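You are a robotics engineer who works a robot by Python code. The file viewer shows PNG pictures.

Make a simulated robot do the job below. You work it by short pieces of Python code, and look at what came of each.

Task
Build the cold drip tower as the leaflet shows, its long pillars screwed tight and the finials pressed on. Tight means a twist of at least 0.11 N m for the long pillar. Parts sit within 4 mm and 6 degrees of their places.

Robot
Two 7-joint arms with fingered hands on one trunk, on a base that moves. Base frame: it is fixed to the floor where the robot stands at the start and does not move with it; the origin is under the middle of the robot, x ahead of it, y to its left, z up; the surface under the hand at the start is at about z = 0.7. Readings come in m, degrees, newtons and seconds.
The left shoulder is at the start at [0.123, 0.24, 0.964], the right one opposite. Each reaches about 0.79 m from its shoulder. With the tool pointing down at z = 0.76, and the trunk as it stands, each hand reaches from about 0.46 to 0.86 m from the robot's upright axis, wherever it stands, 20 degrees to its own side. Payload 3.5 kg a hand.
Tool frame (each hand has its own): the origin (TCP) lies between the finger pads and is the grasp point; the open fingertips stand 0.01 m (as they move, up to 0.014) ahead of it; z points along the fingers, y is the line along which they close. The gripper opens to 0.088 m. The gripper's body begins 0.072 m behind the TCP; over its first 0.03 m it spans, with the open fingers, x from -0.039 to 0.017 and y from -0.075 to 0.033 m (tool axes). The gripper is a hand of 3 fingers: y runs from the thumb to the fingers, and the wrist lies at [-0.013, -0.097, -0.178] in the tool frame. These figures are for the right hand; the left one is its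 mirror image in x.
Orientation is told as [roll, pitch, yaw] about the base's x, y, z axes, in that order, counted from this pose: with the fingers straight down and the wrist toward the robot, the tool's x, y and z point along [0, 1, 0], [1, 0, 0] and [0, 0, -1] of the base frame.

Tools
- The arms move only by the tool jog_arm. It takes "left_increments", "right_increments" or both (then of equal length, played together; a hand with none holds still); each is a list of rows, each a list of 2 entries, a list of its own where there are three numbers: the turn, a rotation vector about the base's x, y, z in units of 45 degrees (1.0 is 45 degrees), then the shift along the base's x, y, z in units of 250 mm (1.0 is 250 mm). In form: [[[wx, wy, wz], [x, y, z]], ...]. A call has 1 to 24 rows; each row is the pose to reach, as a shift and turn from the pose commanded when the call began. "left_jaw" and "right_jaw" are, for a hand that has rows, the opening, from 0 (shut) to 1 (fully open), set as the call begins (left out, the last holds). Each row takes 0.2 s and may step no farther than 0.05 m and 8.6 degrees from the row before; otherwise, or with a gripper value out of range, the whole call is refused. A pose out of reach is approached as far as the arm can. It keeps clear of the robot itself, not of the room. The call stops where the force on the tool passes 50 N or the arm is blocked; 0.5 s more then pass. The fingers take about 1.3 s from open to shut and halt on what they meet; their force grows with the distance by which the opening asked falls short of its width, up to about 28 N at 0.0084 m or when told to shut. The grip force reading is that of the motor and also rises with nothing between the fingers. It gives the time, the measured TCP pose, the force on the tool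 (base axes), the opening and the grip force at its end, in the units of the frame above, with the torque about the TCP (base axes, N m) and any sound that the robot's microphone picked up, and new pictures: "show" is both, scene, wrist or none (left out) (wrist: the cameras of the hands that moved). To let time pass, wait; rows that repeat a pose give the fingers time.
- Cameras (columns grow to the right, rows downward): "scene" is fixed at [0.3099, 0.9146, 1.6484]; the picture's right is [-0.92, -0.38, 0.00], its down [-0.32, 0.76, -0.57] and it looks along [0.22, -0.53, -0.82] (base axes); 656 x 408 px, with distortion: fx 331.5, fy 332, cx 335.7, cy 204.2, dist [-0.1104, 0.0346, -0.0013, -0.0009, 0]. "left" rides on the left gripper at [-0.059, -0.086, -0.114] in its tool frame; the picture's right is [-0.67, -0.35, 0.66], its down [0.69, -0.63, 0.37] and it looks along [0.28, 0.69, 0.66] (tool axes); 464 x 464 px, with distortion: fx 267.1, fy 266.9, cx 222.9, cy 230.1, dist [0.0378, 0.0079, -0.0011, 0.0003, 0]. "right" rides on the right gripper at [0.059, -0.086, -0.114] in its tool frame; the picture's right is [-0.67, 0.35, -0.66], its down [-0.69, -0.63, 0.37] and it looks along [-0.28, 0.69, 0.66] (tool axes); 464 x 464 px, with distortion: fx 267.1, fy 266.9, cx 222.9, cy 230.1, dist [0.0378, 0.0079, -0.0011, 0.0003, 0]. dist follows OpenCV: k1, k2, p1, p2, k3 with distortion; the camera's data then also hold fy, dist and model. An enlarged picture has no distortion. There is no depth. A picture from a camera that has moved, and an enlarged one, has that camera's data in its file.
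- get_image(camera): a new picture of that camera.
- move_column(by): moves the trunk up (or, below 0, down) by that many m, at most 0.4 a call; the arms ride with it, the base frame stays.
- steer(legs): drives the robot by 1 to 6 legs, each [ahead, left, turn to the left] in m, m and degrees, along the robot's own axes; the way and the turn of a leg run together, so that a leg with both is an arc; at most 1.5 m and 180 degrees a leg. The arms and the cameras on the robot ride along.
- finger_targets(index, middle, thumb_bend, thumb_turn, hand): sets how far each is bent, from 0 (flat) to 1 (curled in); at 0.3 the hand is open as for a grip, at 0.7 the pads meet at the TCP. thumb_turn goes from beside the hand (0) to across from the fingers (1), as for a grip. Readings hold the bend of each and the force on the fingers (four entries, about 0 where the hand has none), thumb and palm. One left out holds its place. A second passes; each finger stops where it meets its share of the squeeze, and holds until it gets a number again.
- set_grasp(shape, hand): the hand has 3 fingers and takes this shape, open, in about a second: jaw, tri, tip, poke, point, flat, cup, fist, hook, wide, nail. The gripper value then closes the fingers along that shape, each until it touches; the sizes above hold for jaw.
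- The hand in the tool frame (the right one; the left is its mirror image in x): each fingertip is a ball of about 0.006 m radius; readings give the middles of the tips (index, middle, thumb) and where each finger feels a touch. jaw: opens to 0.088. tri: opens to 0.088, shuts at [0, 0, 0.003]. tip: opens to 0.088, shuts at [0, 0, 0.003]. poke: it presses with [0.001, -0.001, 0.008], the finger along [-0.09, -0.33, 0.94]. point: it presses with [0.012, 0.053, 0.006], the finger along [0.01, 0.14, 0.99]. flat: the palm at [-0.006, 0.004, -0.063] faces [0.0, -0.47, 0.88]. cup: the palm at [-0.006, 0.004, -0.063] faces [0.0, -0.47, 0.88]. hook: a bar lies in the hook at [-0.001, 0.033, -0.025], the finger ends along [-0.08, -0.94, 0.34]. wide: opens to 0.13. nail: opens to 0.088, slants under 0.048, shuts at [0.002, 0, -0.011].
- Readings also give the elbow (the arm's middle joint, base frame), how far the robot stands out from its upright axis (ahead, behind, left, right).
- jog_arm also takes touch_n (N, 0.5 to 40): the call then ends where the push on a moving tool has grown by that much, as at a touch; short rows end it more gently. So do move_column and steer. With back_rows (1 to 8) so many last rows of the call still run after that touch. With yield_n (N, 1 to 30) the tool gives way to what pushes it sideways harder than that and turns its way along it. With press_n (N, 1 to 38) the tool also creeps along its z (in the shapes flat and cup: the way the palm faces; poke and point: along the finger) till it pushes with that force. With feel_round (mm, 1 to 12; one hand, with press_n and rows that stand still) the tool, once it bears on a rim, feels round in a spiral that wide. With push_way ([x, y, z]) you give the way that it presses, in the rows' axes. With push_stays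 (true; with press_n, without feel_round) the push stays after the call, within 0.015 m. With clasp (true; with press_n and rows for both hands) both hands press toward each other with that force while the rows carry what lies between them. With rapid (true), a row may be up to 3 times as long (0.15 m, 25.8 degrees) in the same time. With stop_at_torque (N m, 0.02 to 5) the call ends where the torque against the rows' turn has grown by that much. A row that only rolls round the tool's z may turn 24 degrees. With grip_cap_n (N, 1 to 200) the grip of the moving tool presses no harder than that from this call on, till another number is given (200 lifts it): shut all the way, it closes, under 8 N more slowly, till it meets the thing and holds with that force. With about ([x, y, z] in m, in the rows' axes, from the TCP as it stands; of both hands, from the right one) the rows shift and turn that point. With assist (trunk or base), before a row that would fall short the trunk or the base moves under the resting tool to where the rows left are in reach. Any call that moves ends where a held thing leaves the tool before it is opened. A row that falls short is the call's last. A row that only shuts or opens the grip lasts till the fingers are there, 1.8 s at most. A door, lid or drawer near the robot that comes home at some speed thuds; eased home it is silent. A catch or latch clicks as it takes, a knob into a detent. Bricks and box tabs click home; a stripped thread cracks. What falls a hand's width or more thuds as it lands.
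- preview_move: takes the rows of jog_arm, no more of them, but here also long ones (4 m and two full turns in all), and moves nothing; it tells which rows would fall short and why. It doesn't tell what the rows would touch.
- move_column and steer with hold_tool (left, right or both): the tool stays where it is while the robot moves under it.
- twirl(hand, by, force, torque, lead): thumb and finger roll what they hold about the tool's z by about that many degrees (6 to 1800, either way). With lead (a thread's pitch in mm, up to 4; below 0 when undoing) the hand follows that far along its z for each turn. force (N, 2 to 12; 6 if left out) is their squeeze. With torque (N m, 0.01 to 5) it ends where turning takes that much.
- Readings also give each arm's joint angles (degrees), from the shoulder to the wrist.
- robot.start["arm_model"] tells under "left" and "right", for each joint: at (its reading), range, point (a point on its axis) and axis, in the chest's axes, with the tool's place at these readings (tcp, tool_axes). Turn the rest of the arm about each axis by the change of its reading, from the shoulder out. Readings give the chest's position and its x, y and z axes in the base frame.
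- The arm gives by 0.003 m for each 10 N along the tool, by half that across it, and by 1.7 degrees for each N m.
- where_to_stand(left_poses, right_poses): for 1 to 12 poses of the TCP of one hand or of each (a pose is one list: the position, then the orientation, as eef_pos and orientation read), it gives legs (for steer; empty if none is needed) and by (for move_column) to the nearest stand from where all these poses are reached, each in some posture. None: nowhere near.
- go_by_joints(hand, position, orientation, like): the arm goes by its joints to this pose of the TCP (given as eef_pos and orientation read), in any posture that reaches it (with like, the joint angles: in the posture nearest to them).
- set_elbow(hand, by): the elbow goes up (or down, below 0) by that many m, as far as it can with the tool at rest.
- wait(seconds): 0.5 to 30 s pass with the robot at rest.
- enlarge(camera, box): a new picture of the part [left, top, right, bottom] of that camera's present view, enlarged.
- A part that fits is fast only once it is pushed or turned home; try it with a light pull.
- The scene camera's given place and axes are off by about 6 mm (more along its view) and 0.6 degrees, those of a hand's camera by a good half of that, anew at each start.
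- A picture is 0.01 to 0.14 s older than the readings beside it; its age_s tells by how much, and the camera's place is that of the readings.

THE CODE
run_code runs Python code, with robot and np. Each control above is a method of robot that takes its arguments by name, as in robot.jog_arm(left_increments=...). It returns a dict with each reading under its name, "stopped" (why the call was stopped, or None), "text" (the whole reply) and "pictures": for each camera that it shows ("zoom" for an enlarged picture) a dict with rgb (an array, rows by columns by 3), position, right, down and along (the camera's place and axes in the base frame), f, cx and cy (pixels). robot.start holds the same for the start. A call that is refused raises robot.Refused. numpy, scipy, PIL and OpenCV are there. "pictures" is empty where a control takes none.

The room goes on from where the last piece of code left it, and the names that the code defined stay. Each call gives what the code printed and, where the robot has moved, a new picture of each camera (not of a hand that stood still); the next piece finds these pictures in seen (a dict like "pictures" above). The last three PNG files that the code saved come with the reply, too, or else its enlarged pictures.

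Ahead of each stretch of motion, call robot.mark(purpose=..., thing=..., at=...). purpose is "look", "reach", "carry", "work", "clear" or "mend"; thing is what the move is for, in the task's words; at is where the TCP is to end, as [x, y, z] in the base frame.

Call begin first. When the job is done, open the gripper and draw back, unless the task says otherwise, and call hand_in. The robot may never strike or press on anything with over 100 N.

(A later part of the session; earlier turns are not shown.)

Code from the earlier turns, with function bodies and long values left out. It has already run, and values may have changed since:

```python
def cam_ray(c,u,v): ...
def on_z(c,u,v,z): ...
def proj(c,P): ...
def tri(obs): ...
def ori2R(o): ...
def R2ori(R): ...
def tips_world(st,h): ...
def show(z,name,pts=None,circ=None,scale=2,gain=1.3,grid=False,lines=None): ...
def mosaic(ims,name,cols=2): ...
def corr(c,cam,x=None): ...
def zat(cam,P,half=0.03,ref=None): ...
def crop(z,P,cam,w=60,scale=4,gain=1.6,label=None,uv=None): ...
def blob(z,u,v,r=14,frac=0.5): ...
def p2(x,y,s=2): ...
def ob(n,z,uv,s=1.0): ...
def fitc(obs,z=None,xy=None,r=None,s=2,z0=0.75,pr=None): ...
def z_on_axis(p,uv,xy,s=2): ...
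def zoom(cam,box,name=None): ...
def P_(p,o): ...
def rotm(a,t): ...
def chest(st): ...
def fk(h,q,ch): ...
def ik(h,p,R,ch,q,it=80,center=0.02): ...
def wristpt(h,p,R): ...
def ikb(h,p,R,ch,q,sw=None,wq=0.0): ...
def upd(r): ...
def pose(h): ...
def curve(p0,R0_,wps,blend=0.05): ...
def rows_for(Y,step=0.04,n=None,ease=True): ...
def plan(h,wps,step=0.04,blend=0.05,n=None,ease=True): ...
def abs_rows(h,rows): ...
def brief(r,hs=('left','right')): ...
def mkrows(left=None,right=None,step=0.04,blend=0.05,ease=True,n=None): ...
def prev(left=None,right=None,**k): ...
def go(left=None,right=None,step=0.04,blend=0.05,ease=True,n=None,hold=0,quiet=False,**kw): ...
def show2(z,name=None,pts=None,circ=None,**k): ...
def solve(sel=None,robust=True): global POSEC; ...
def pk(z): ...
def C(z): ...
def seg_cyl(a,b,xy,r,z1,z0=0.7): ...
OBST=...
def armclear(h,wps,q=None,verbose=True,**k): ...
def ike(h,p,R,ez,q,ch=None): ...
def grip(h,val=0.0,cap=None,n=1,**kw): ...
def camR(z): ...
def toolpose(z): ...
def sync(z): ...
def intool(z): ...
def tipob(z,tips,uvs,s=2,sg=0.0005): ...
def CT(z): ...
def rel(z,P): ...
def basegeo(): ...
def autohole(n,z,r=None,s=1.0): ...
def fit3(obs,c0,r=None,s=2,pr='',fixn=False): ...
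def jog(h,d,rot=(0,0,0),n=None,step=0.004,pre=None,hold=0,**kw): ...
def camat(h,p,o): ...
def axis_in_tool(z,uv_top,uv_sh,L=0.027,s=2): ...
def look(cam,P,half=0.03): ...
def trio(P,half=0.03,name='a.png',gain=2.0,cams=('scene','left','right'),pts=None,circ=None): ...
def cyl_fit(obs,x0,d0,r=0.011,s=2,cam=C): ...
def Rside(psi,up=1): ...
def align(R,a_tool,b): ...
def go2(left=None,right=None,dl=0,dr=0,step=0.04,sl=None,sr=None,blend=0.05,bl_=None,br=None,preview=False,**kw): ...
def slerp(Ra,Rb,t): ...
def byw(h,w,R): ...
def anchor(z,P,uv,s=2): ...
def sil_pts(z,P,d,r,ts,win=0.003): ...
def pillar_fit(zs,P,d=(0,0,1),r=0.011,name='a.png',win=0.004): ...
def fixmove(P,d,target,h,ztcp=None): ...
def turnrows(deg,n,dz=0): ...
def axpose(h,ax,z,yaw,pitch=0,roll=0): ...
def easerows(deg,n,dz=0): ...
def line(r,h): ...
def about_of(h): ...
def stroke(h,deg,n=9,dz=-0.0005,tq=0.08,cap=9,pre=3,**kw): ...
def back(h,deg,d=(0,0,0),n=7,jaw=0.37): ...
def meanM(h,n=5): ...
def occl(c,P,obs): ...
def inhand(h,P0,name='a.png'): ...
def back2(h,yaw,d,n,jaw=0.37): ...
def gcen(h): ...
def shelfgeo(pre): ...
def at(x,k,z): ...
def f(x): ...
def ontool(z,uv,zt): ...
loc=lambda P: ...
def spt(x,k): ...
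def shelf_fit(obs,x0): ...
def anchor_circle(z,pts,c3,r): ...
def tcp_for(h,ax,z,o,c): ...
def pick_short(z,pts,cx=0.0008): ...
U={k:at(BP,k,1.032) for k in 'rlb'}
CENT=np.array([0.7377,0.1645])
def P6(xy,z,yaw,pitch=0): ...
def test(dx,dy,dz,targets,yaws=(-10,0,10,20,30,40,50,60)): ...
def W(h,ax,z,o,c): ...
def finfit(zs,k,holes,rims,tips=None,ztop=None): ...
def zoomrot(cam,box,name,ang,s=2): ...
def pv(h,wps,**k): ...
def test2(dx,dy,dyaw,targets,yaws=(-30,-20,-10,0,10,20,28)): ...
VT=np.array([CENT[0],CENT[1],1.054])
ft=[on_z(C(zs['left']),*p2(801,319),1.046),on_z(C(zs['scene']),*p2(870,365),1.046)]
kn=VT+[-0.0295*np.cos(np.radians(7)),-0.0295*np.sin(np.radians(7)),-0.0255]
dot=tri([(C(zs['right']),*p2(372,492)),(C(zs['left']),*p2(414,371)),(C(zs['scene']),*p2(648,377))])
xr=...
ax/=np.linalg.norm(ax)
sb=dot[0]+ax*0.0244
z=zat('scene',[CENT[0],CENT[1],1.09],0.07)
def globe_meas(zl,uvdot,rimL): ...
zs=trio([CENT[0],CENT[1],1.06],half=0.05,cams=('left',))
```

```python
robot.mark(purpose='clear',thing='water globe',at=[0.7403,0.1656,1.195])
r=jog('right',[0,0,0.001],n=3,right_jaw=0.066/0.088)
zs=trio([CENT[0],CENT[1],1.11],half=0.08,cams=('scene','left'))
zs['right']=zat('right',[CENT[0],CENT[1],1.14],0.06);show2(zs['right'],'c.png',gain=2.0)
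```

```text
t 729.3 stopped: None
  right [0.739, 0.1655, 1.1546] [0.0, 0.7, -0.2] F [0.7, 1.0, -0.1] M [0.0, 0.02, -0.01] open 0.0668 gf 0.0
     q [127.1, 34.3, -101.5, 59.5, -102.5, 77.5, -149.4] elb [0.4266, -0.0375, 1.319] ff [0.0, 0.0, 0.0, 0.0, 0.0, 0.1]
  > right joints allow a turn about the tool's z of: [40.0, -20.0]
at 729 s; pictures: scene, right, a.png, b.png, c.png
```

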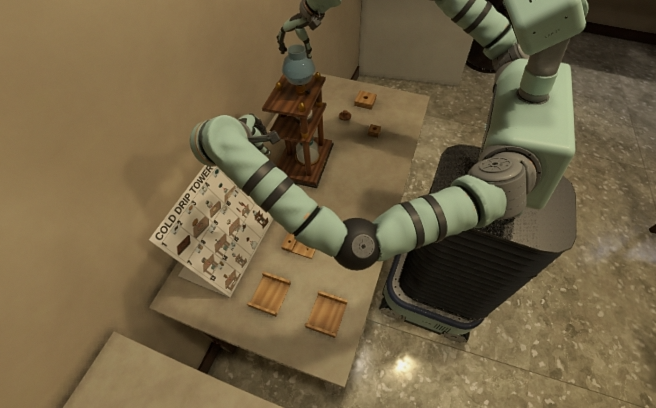

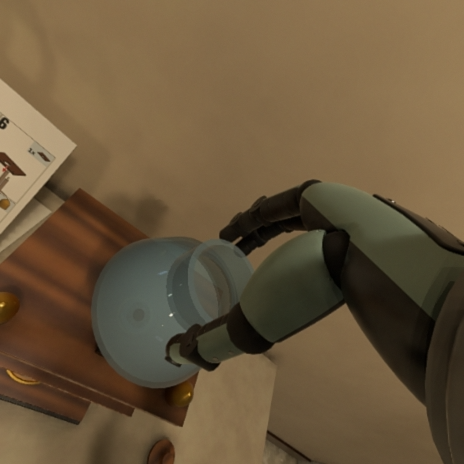

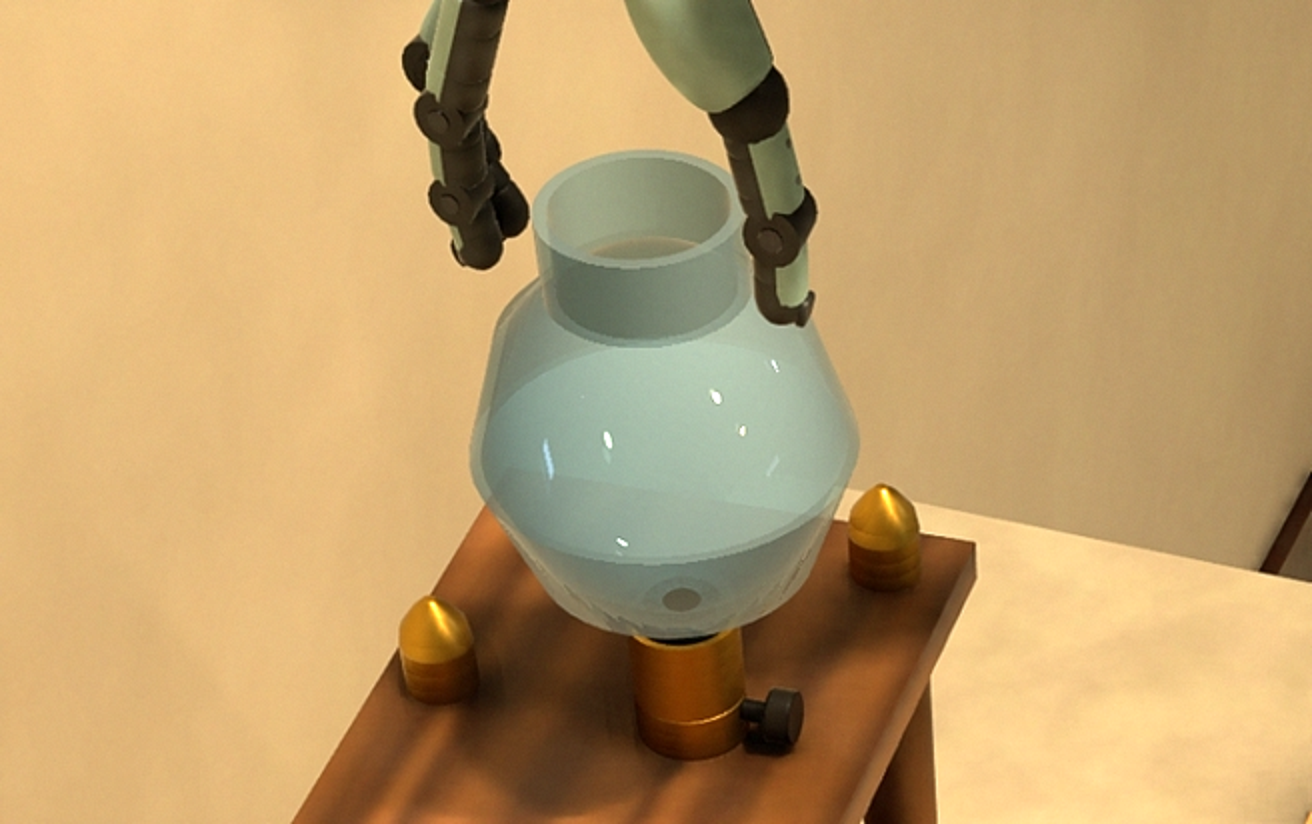

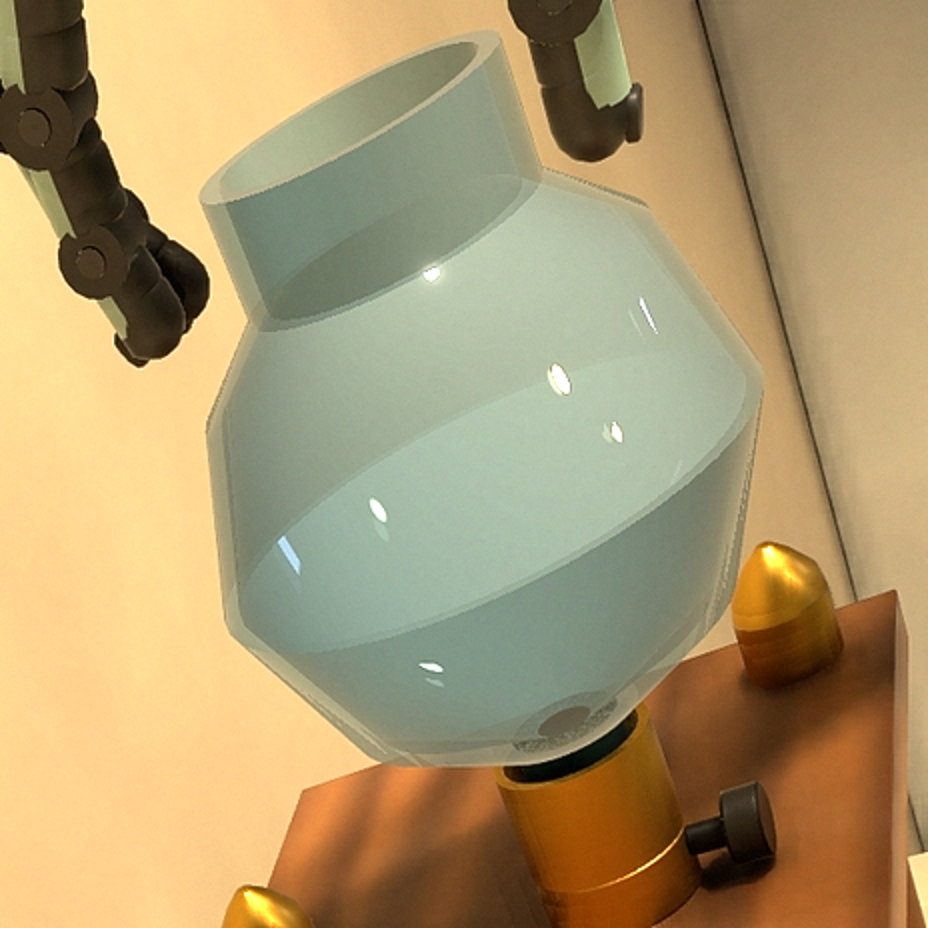

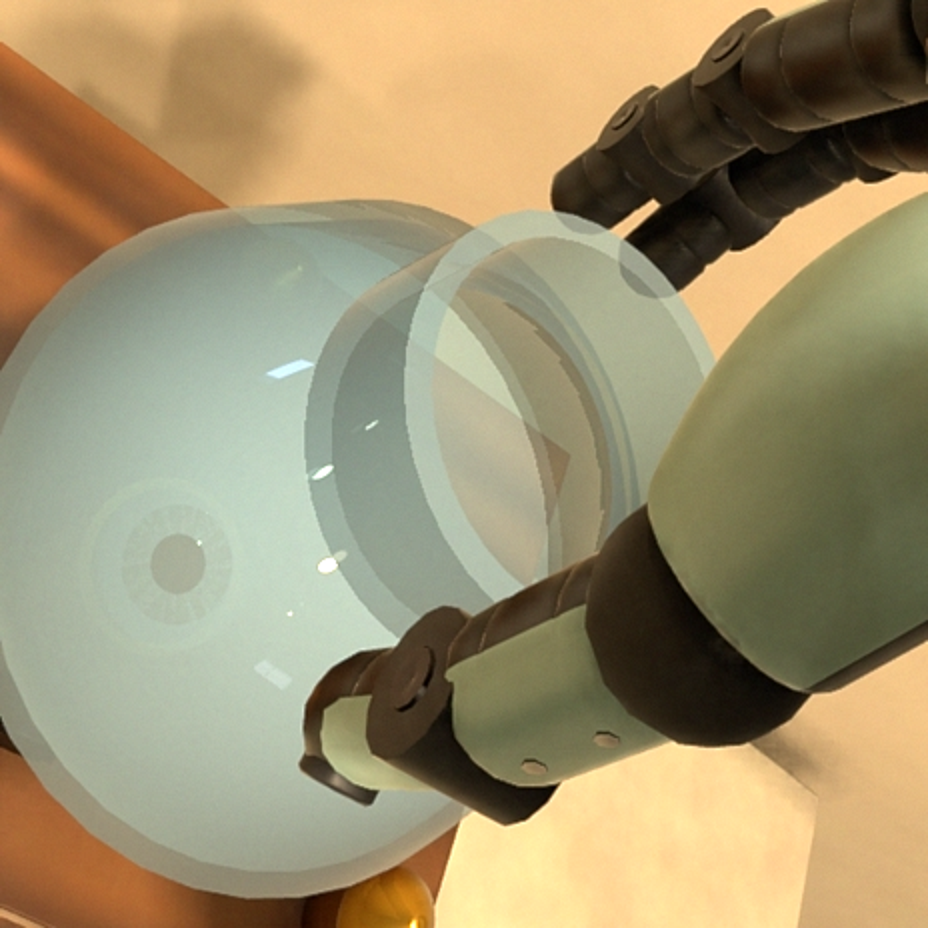

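```python
xr=fitc([(zs['right'],[(540,210),(485,224),(432,272),(406,345),(407,430),(430,510),(475,585),(716,360),(680,290),(615,232)])],r=0.0256,z0=1.165,pr='rim R');print(rel(zs['right'],xr))
xl=fitc([(zs['left'],[(201,197),(230,160),(330,93),(430,45),(490,31),(497,48),(420,110),(320,170),(240,202),(208,206)]),(zs['scene'],[(533,212),(560,170),(640,150),(715,165),(741,200),(700,252),(640,268),(570,255)])],z=xr[2],pr='rim L+S')
LID=np.array([0.700,-0.1266]);OBST['globe']=(CENT,0.027,1.166);OBST['globeb']=(CENT,0.05,1.135)
p,R=pose('right');cL=[-0.002,-0.001,0]
Rw=[([p[0],p[1],1.197],[0,0.3,0]),([0.715,0.03,1.195],[0,0,0]),([0.70,-0.08,1.08],[0,0,0]),W('right',LID,0.86,[0,0,2],cL),W('right',LID,0.760,[0,0,2],cL)]
armclear('right',Rw);r=go2(right=Rw,sr=0.042,br=0.028,preview=True)
rows=abs_rows('right',plan('right',Rw,0.042,0.028));print(np.array([a for a,b in rows]).round(3))
zl=trio([LID[0],LID[1],0.715],half=0.045,cams=('scene','left'),circ=[([LID[0],LID[1],0.7326],0.011)])
```

```text
rim R [0.7379 0.165  1.1649 0.0256] rms mm 0.18
[-0.0012 -0.0032 -0.0113]
rim L+S [0.7377 0.1642 1.1649 0.0255] rms mm 0.92
right end q [  78.   59. -104.   74. -133.   26. -122.] elbow [ 0.396 -0.224  1.117] err 0.0 close: {}
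18 every row is in reach
right fingertips at the last pose, as now bent (base frame): [[0.74, -0.118, 0.756], [0.741, -0.132, 0.757], [0.662, -0.126, 0.758]]
[[ 0.739  0.165  1.176]
 [ 0.734  0.139  1.197]
 [ 0.728  0.101  1.196]
 [ 0.721  0.062  1.195]
 [ 0.714  0.025  1.186]
 [ 0.71  -0.004  1.16 ]
 [ 0.707 -0.031  1.132]
 [ 0.703 -0.058  1.103]
 [ 0.7   -0.08   1.071]
 [ 0.7   -0.089  1.033]
 [ 0.7   -0.097  0.995]
 [ 0.701 -0.105  0.956]
 [ 0.701 -0.113  0.918]
 [ 0.701 -0.12   0.88 ]
 [ 0.701 -0.124  0.84 ]
 [ 0.701 -0.125  0.801]
 [ 0.701 -0.125  0.774]
 [ 0.701 -0.125  0.76 ]]
at 729 s; pictures: scene, a.png, b.png
```

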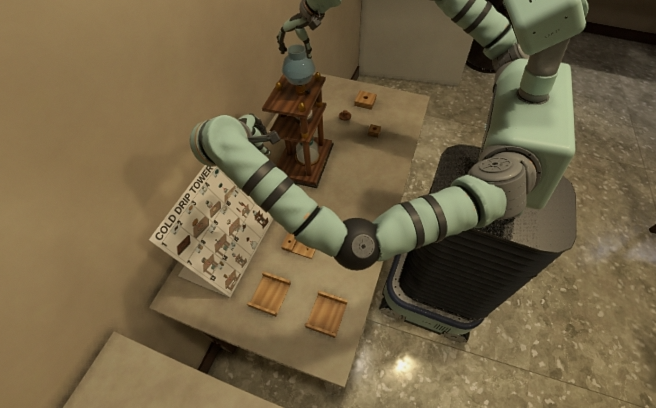

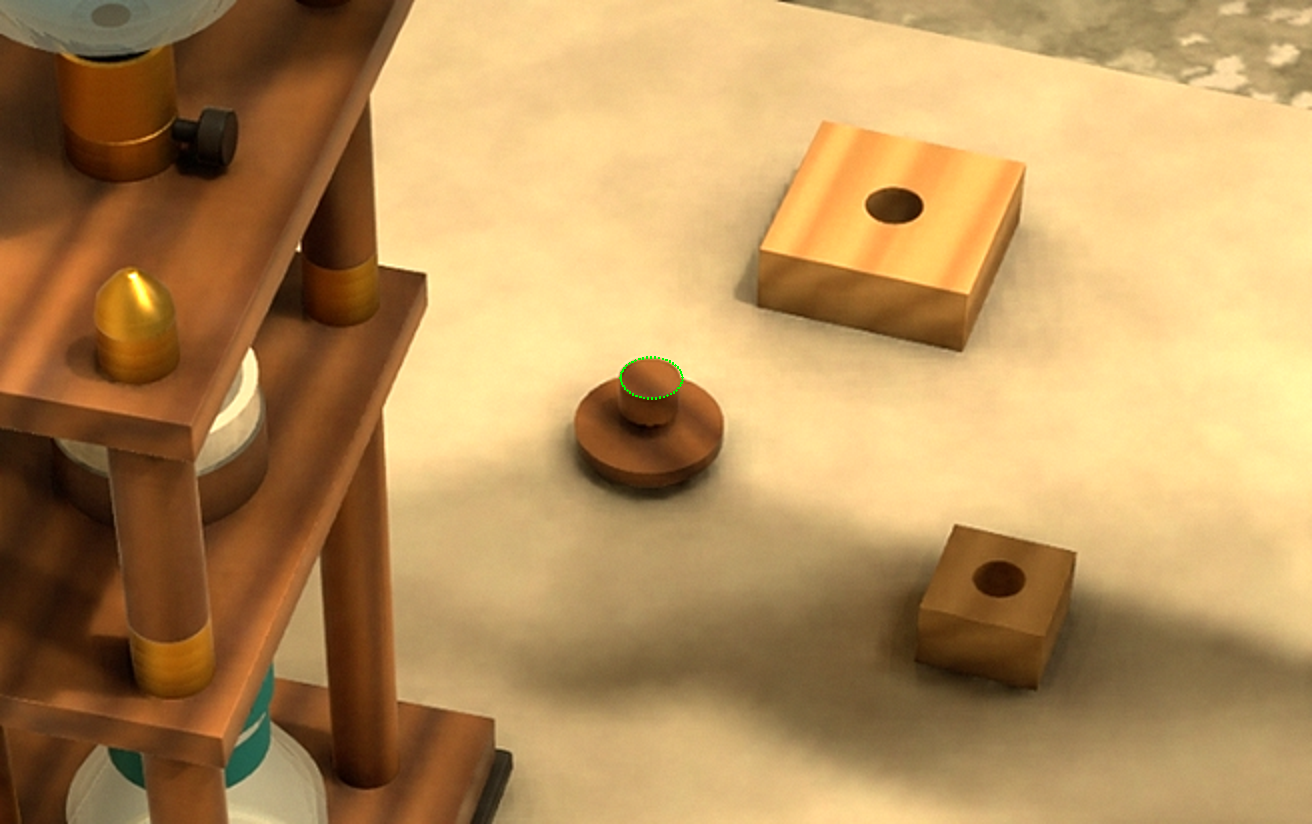

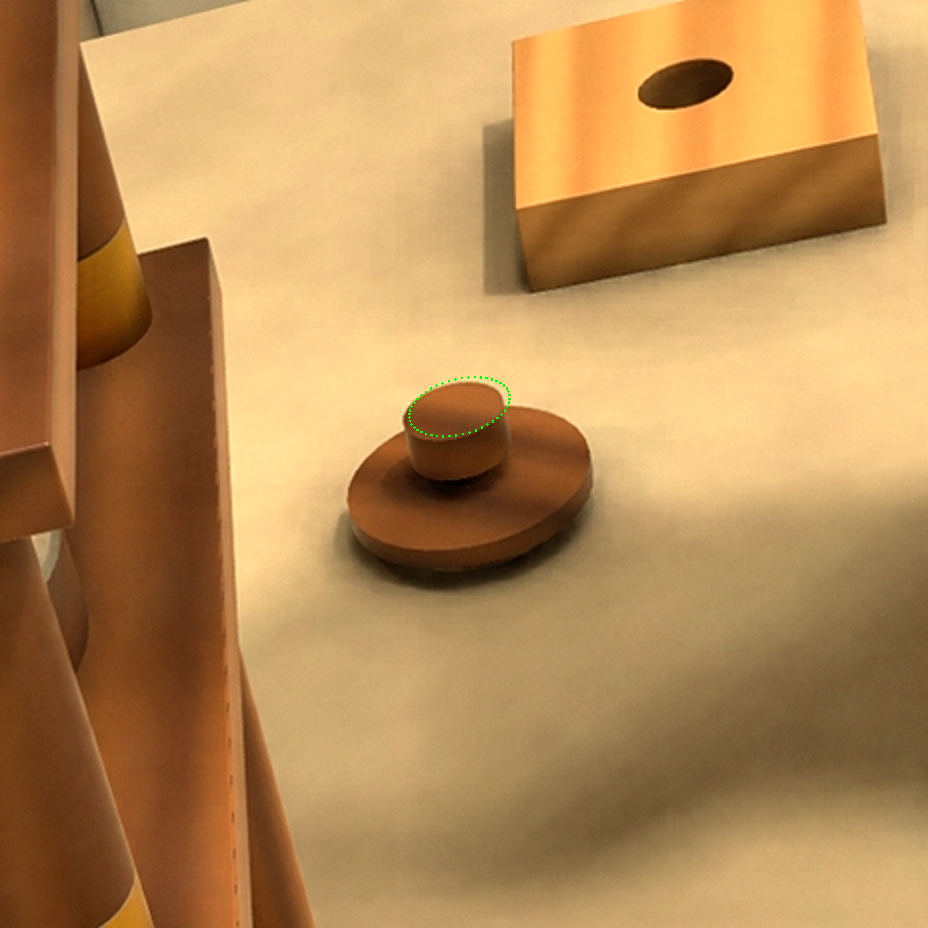

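```python
Rw=[([p[0],p[1],1.200],[0,0.3,0]),([0.732,0.04,1.198],[0,0,0]),([0.705,-0.08,1.08],[0,0,0]),W('right',LID,0.86,[0,0,2],cL),W('right',LID,0.760,[0,0,2],cL)]
robot.mark(purpose='reach',thing='lid',at=[LID[0],LID[1],0.729])
r=go2(right=Rw,sr=0.04,br=0.025)
zs=trio([LID[0],LID[1],0.725],half=0.045,cams=('left','right'),circ=[([LID[0],LID[1],0.7326],0.011)])
```

```text
t 734.2 stopped: None
  right [0.7021, -0.1237, 0.7592] [0.4, 0.1, 1.8] F [-0.1, 0.0, 0.4] M [-0.03, 0.01, -0.01] open 0.0671 gf 0.0
     q [76.6, 58.9, -102.9, 74.1, -133.2, 26.4, -121.8] elb [0.3939, -0.2245, 1.1179] ff [0.1, 0.1, 0.1, 0.1, 0.0, 0.0]
  > right joints allow a turn about the tool's z of: [100.0, -10.0]
at 734 s; pictures: scene, right, a.png, b.png
```

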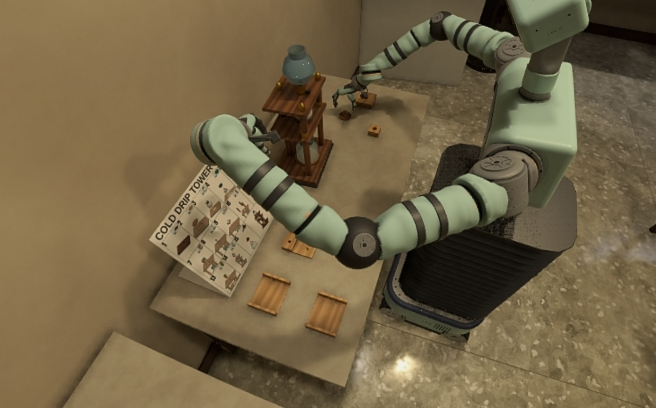

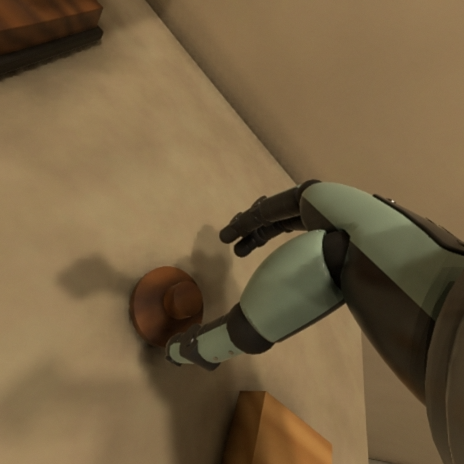

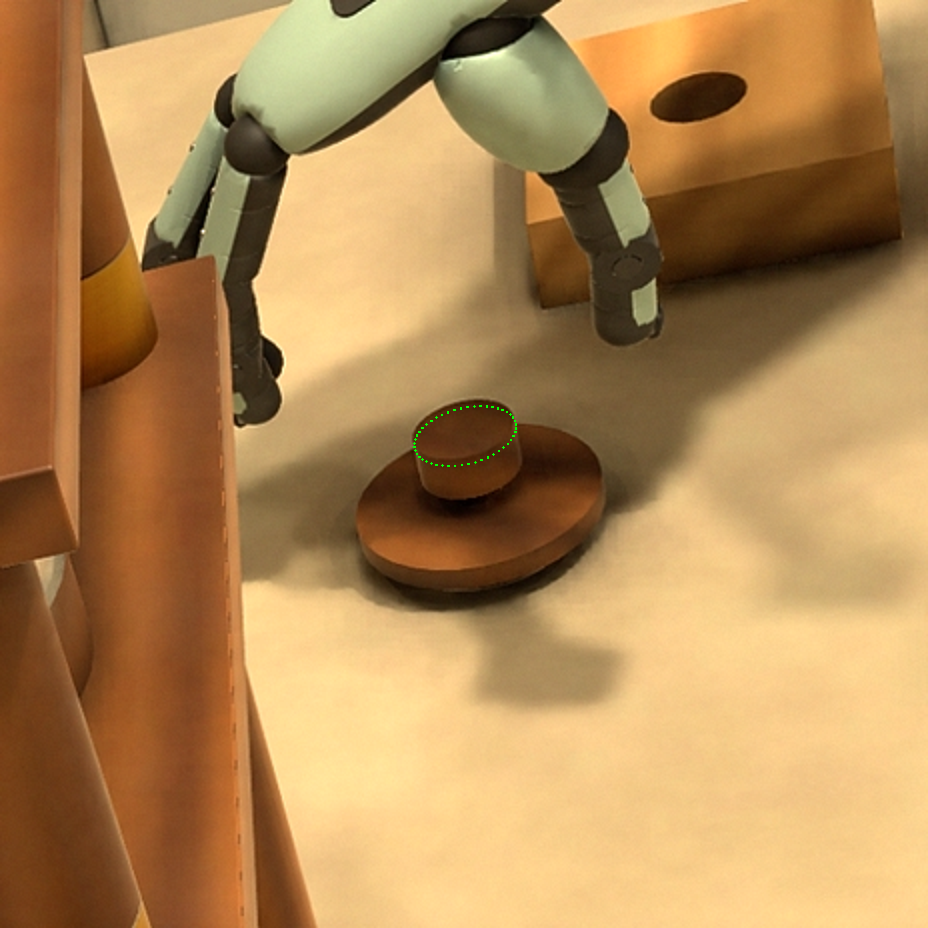

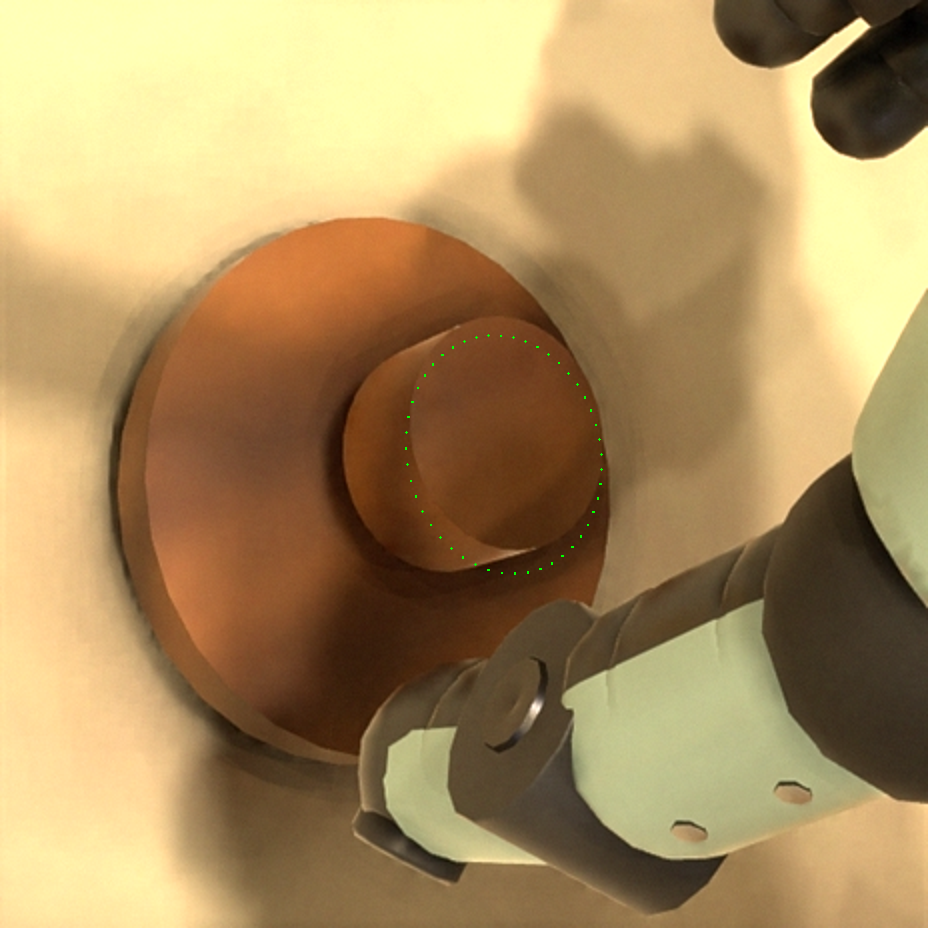

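```python
kt=[(498,316),(455,330),(422,370),(411,425),(425,485),(470,535),(520,549),(570,530),(603,470),(595,400),(555,335)]
x=fitc([(zs['right'],kt)],z=0.7326,pr='knob top');t=rel(zs['right'],x);print(t)
xb=fitc([(zs['right'],[(385,360),(355,395),(343,445),(355,505),(390,552),(440,572)])],xy=x[:2],r=x[3],z0=0.72,pr='knob bottom')
xd=fitc([(zs['right'],[(360,217),(290,230),(215,282),(165,365),(146,470),(160,580),(210,665),(280,728),(350,753),(607,540),(520,282),(440,230)])],xy=x[:2],z0=0.714,pr='disc top')
xe=fitc([(zs['right'],[(135,390),(119,480),(130,580),(175,670),(245,735),(320,762)])],xy=x[:2],r=xd[3],z0=0.709,pr='disc bottom')
```

```text
knob top [ 0.7019 -0.1258  0.7326  0.0109] rms mm 0.12
[-0.0023 -0.0022  0.0267]
knob bottom [ 0.7019 -0.1258  0.7203  0.0109] rms mm 0.07
disc top [ 0.7019 -0.1258  0.7124  0.027 ] rms mm 0.13
disc bottom [ 0.7019 -0.1258  0.7063  0.027 ] rms mm 0.13
at 734 s; pictures: none, as the robot has not moved
```

```python
p,R=pose('right');d=R@np.array([t[0]+0.0018,t[1]+0.0012,0])
r=jog('right',[d[0],d[1],-0.0305],step=0.008,pre=0.3,right_jaw=0.037/0.088)
r=grip('right',0.0,cap=10);c=gcen('right');print(r['right_touch'])
zs=trio([LID[0],LID[1],0.722],half=0.045,cams=('left','right'))
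p,R=pose('right');cL=[-0.002,-0.002,0];GR=np.array([0.7378,0.1646])
Rw=[([p[0],p[1],0.82],[0,0,2]),([0.705,-0.085,1.10],[0,0,-2]),([0.72,0.01,1.212],[0,0,-4]),W('right',GR,1.212,[0,0,-4],cL),W('right',GR,1.203,[0,0,-4],cL)]
armclear('right',Rw);r=go2(right=Rw+[W('right',GR,1.185,[0,0,-4],cL)],sr=0.036,br=0.04,preview=True)
rows=abs_rows('right',plan('right',Rw,0.034,0.04));print(len(rows),np.array([a for a,b in rows]).round(3))
```

```text
t 735.5 stopped: None
  right [0.7011, -0.1249, 0.7285] [0.4, 0.2, 1.8] F [-1.2, 0.9, 0.5] M [0.01, -0.01, -0.03] open 0.0343 gf 0.1
     q [72.8, 55.5, -101.8, 69.0, -134.7, 23.8, -120.4] elb [0.3972, -0.2172, 1.0961] ff [0.1, 0.1, 0.0, 0.0, 0.1, 0.0]
  > right joints allow a turn about the tool's z of: [90.0, 0.0]
t 737.0 stopped: None
  right [0.7011, -0.1248, 0.7286] [0.4, 0.1, 1.8] F [-0.1, -0.5, 0.0] M [0.02, -0.01, 0.0] open 0.0181 gf 6.5
     q [72.8, 55.5, -101.8, 69.0, -134.8, 23.8, -120.4] elb [0.3972, -0.2172, 1.0961] ff [3.6, 0.9, 0.0, 0.1, 4.5, 0.0]
  > right joints allow a turn about the tool's z of: [90.0, 0.0]
   tips [[0.0067, 0.0139, 0.0029], [-0.0084, 0.0147, 0.0031], [-0.0004, -0.0151, 0.0025]]
grip centre mm [-1.6  0.6] thumb x -0.4 r 15.7
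[[0.0041, 0.0105, 0.0036], [-0.0063, 0.0091, 0.0028], [0.0006, -0.0097, 0.0018]]
right end q [ 129.   30. -100.   48. -104.   85. -155.] elbow [ 0.42  -0.013  1.328] err 0.0 close: {}
22 every row is in reach
right fingertips at the last pose, as now bent (base frame): [[0.754, 0.172, 1.183], [0.753, 0.157, 1.183], [0.725, 0.168, 1.184]]
22 [[ 0.701 -0.125  0.747]
 [ 0.701 -0.125  0.78 ]
 [ 0.701 -0.124  0.813]
 [ 0.701 -0.121  0.846]
 [ 0.702 -0.117  0.878]
 [ 0.702 -0.112  0.911]
 [ 0.703 -0.107  0.944]
 [ 0.703 -0.103  0.976]
 [ 0.704 -0.098  1.009]
 [ 0.704 -0.093  1.042]
 [ 0.705 -0.088  1.074]
 [ 0.706 -0.076  1.105]
 [ 0.709 -0.058  1.132]
 [ 0.713 -0.037  1.157]
 [ 0.716 -0.015  1.182]
 [ 0.72   0.01   1.203]
 [ 0.724  0.041  1.212]
 [ 0.728  0.074  1.212]
 [ 0.732  0.107  1.212]
 [ 0.736  0.139  1.212]
 [ 0.739  0.162  1.212]
 [ 0.74   0.166  1.203]]
at 737 s; pictures: scene, right, a.png, b.png
```

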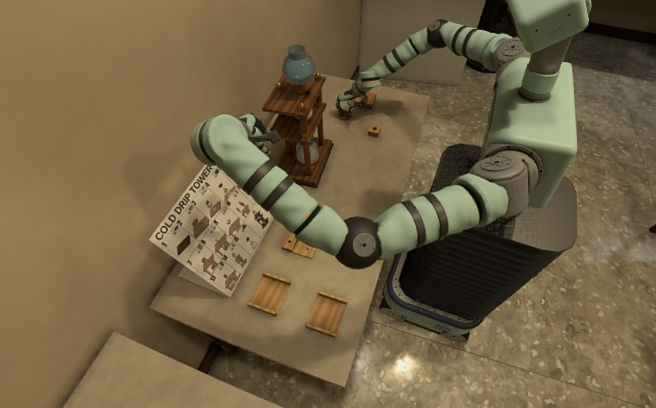

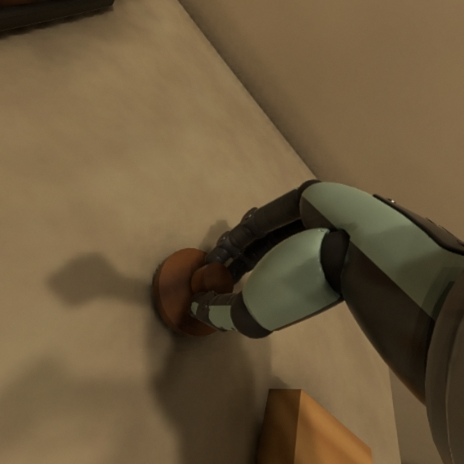

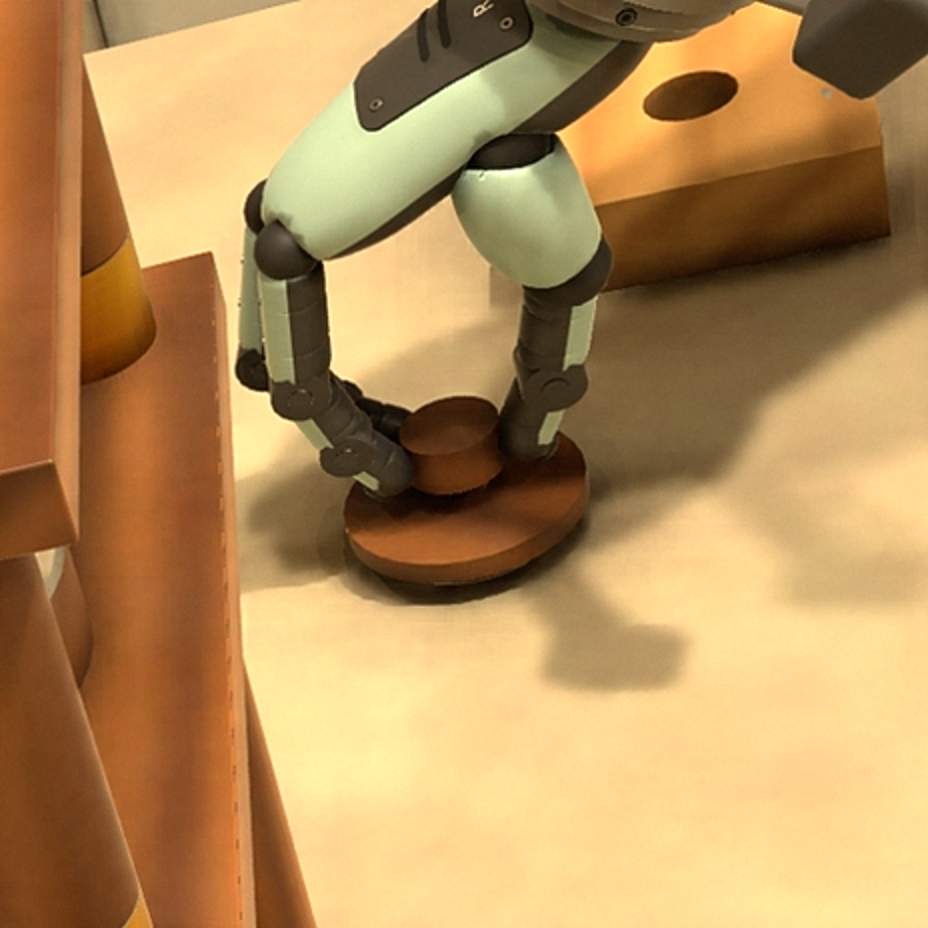

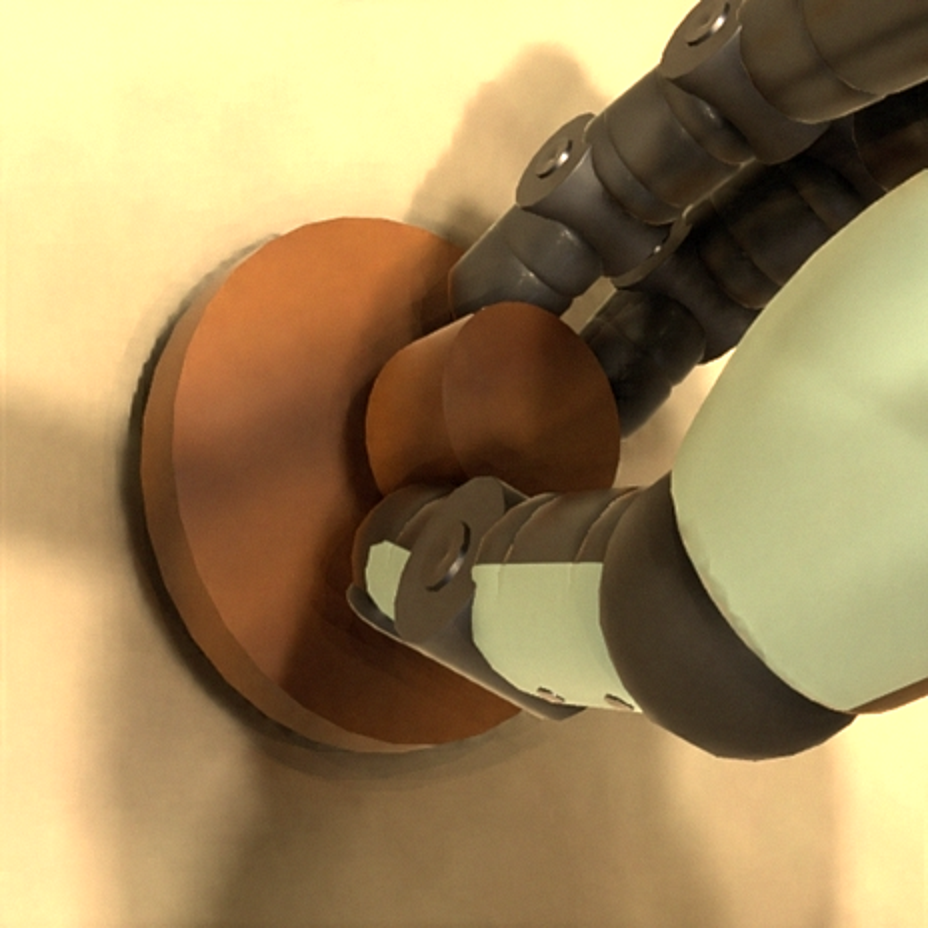

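```python
cL=[-0.0016,0.0,0]
Rw=[([p[0],p[1],0.82],[0.3,0,2]),([0.705,-0.085,1.10],[0.3,0,-2]),([0.72,0.01,1.213],[0.3,0,-4]),W('right',GR,1.212,[0.3,0,-4],cL),W('right',GR,1.203,[0.3,0,-4],cL)]
robot.mark(purpose='carry',thing='lid',at=[0.738,0.166,1.187])
r=go2(right=Rw,sr=0.034,br=0.04)
zs=trio([GR[0],GR[1],1.178],half=0.05)
```

```text
t 742.5 stopped: None
  right [0.7384, 0.1664, 1.2055] [-0.1, 0.3, -4.0] F [-0.5, 0.2, 1.2] M [-0.01, -0.02, -0.02] open 0.0143 gf 10.5
     q [130.5, 31.3, -100.5, 50.9, -103.2, 85.6, -154.6] elb [0.4159, -0.0186, 1.3326] ff [6.6, 2.8, 0.1, 0.1, 8.4, 0.0]
  > right joints allow a turn about the tool's z of: [30.0, -10.0]
at 743 s; pictures: scene, right, a.png, b.png, c.png
```

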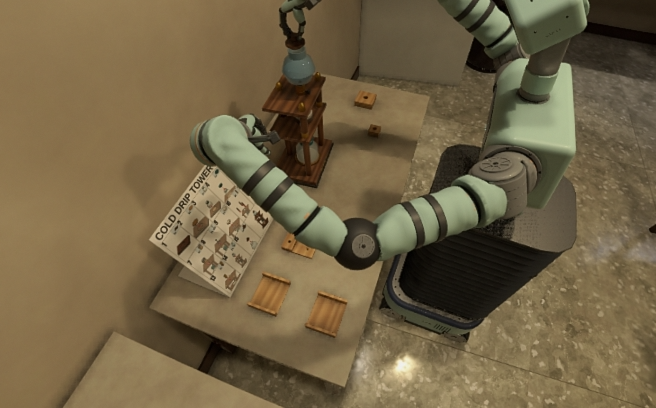

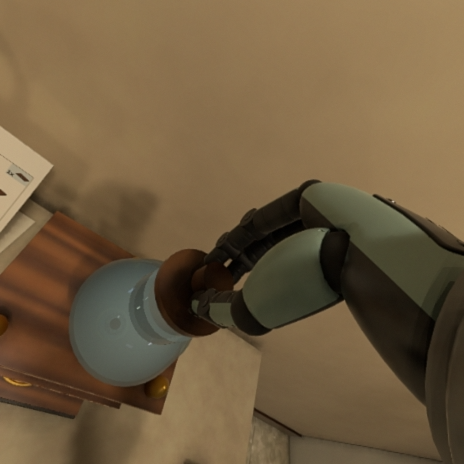

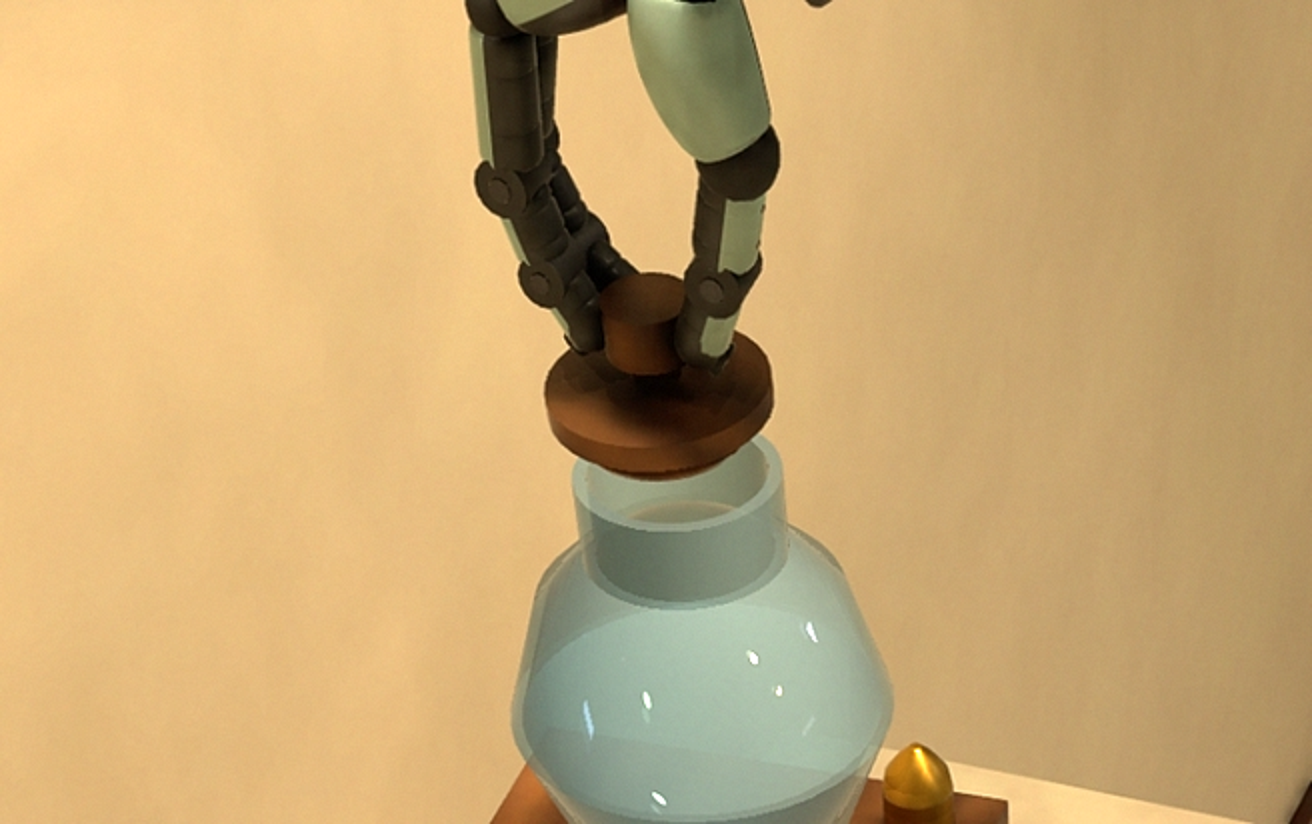

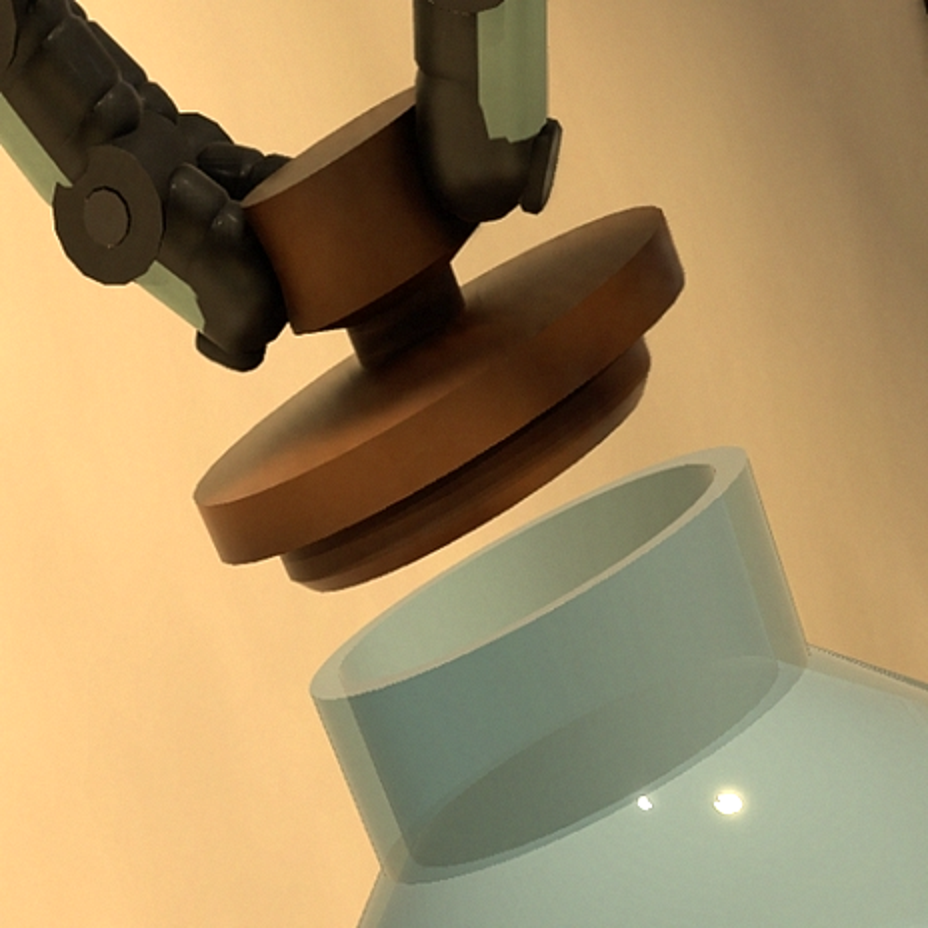

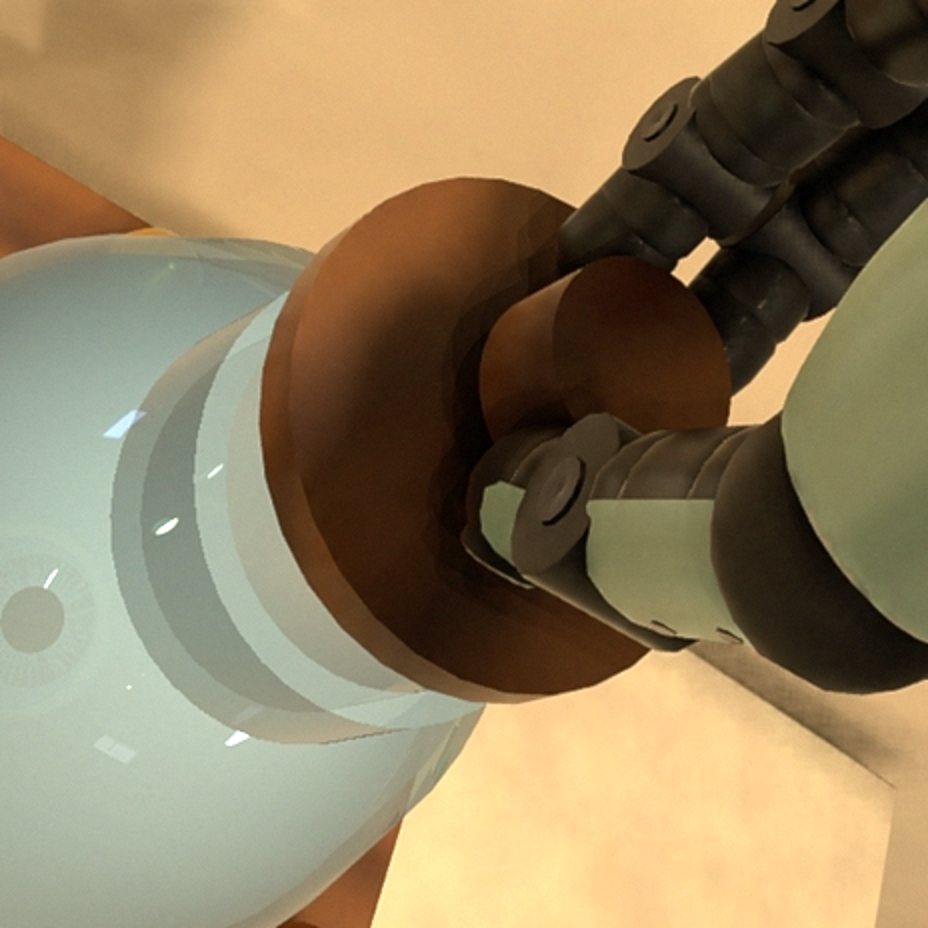

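```python
GT=np.array([GR[0],GR[1],1.165])
anchor_circle(zs['right'],[(262,312),(222,362),(198,430),(194,500),(205,570),(240,640),(300,698),(370,724),(430,726)],GT,0.0256)
anchor_circle(zs['left'],[(310,690),(340,648),(430,582),(560,506),(660,463),(725,447),(748,460),(700,515),(600,585),(480,650),(380,690),(330,699)],GT,0.0256)
anchor_circle(zs['scene'],[(573,478),(590,510),(640,529),(690,530),(745,510),(778,475),(778,450),(580,462)],GT,0.0256)
dt=fitc([(zs['right'],[(465,177),(400,192),(335,245),(298,320),(289,410),(310,510),(360,600),(430,668),(520,696),(590,686),(645,655),(560,200)]),(zs['left'],[(194,494),(230,450),(330,375),(520,255),(600,218),(655,205),(662,215),(590,285),(480,365),(350,446),(240,500),(205,505)]),(zs['scene'],[(545,392),(560,360),(755,345),(772,375),(745,420),(660,447),(580,435)])],r=0.027,z0=1.188,pr='disc top');print((dt[:3]-GT)*1000)
db=fitc([(zs['right'],[(275,325),(261,400),(268,490),(305,580),(365,650),(440,692)]),(zs['left'],[(225,561),(260,562),(350,527),(480,453),(600,372),(670,312),(685,280)]),(zs['scene'],[(552,428),(590,460),(660,474),(730,455),(770,415)])],r=0.027,z0=1.182,pr='disc bottom');print((db[:3]-GT)*1000)
kt=fitc([(zs['right'],[(622,256),(585,267),(560,305),(553,355),(568,405),(730,400),(720,340),(685,285)]),(zs['left'],[(243,203),(290,160),(360,113),(410,90),(380,135),(310,180),(260,205)]),(zs['scene'],[(600,300),(620,278),(655,271),(683,282),(650,325),(615,320)])],r=0.0109,z0=1.208,pr='knob');print((kt[:3]-GT)*1000)
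for c,nm in zip(zs,'abc'): show2(zs[c],nm+'.png',circ=[(GT,0.0256),(dt[:3],0.027),(db[:3],0.027),(kt[:3],0.0109)],gain=2.0)
```

```text
right anchored [-0.8  0.1 -0.4]
left anchored [ 1.4  0.6 -0.1]
scene anchored [ 0.6  0.7 -0.5]
disc top [0.739  0.1663 1.188  0.027 ] rms mm 2.70
[ 1.2093  1.7062 22.9546]
disc bottom [0.7402 0.1653 1.1809 0.027 ] rms mm 1.16
[ 2.4103  0.7228 15.9218]
knob [0.74   0.1663 1.2077 0.0109] rms mm 3.87
[ 2.2115  1.6867 42.7199]
at 743 s; pictures: a.png, b.png, c.png
```

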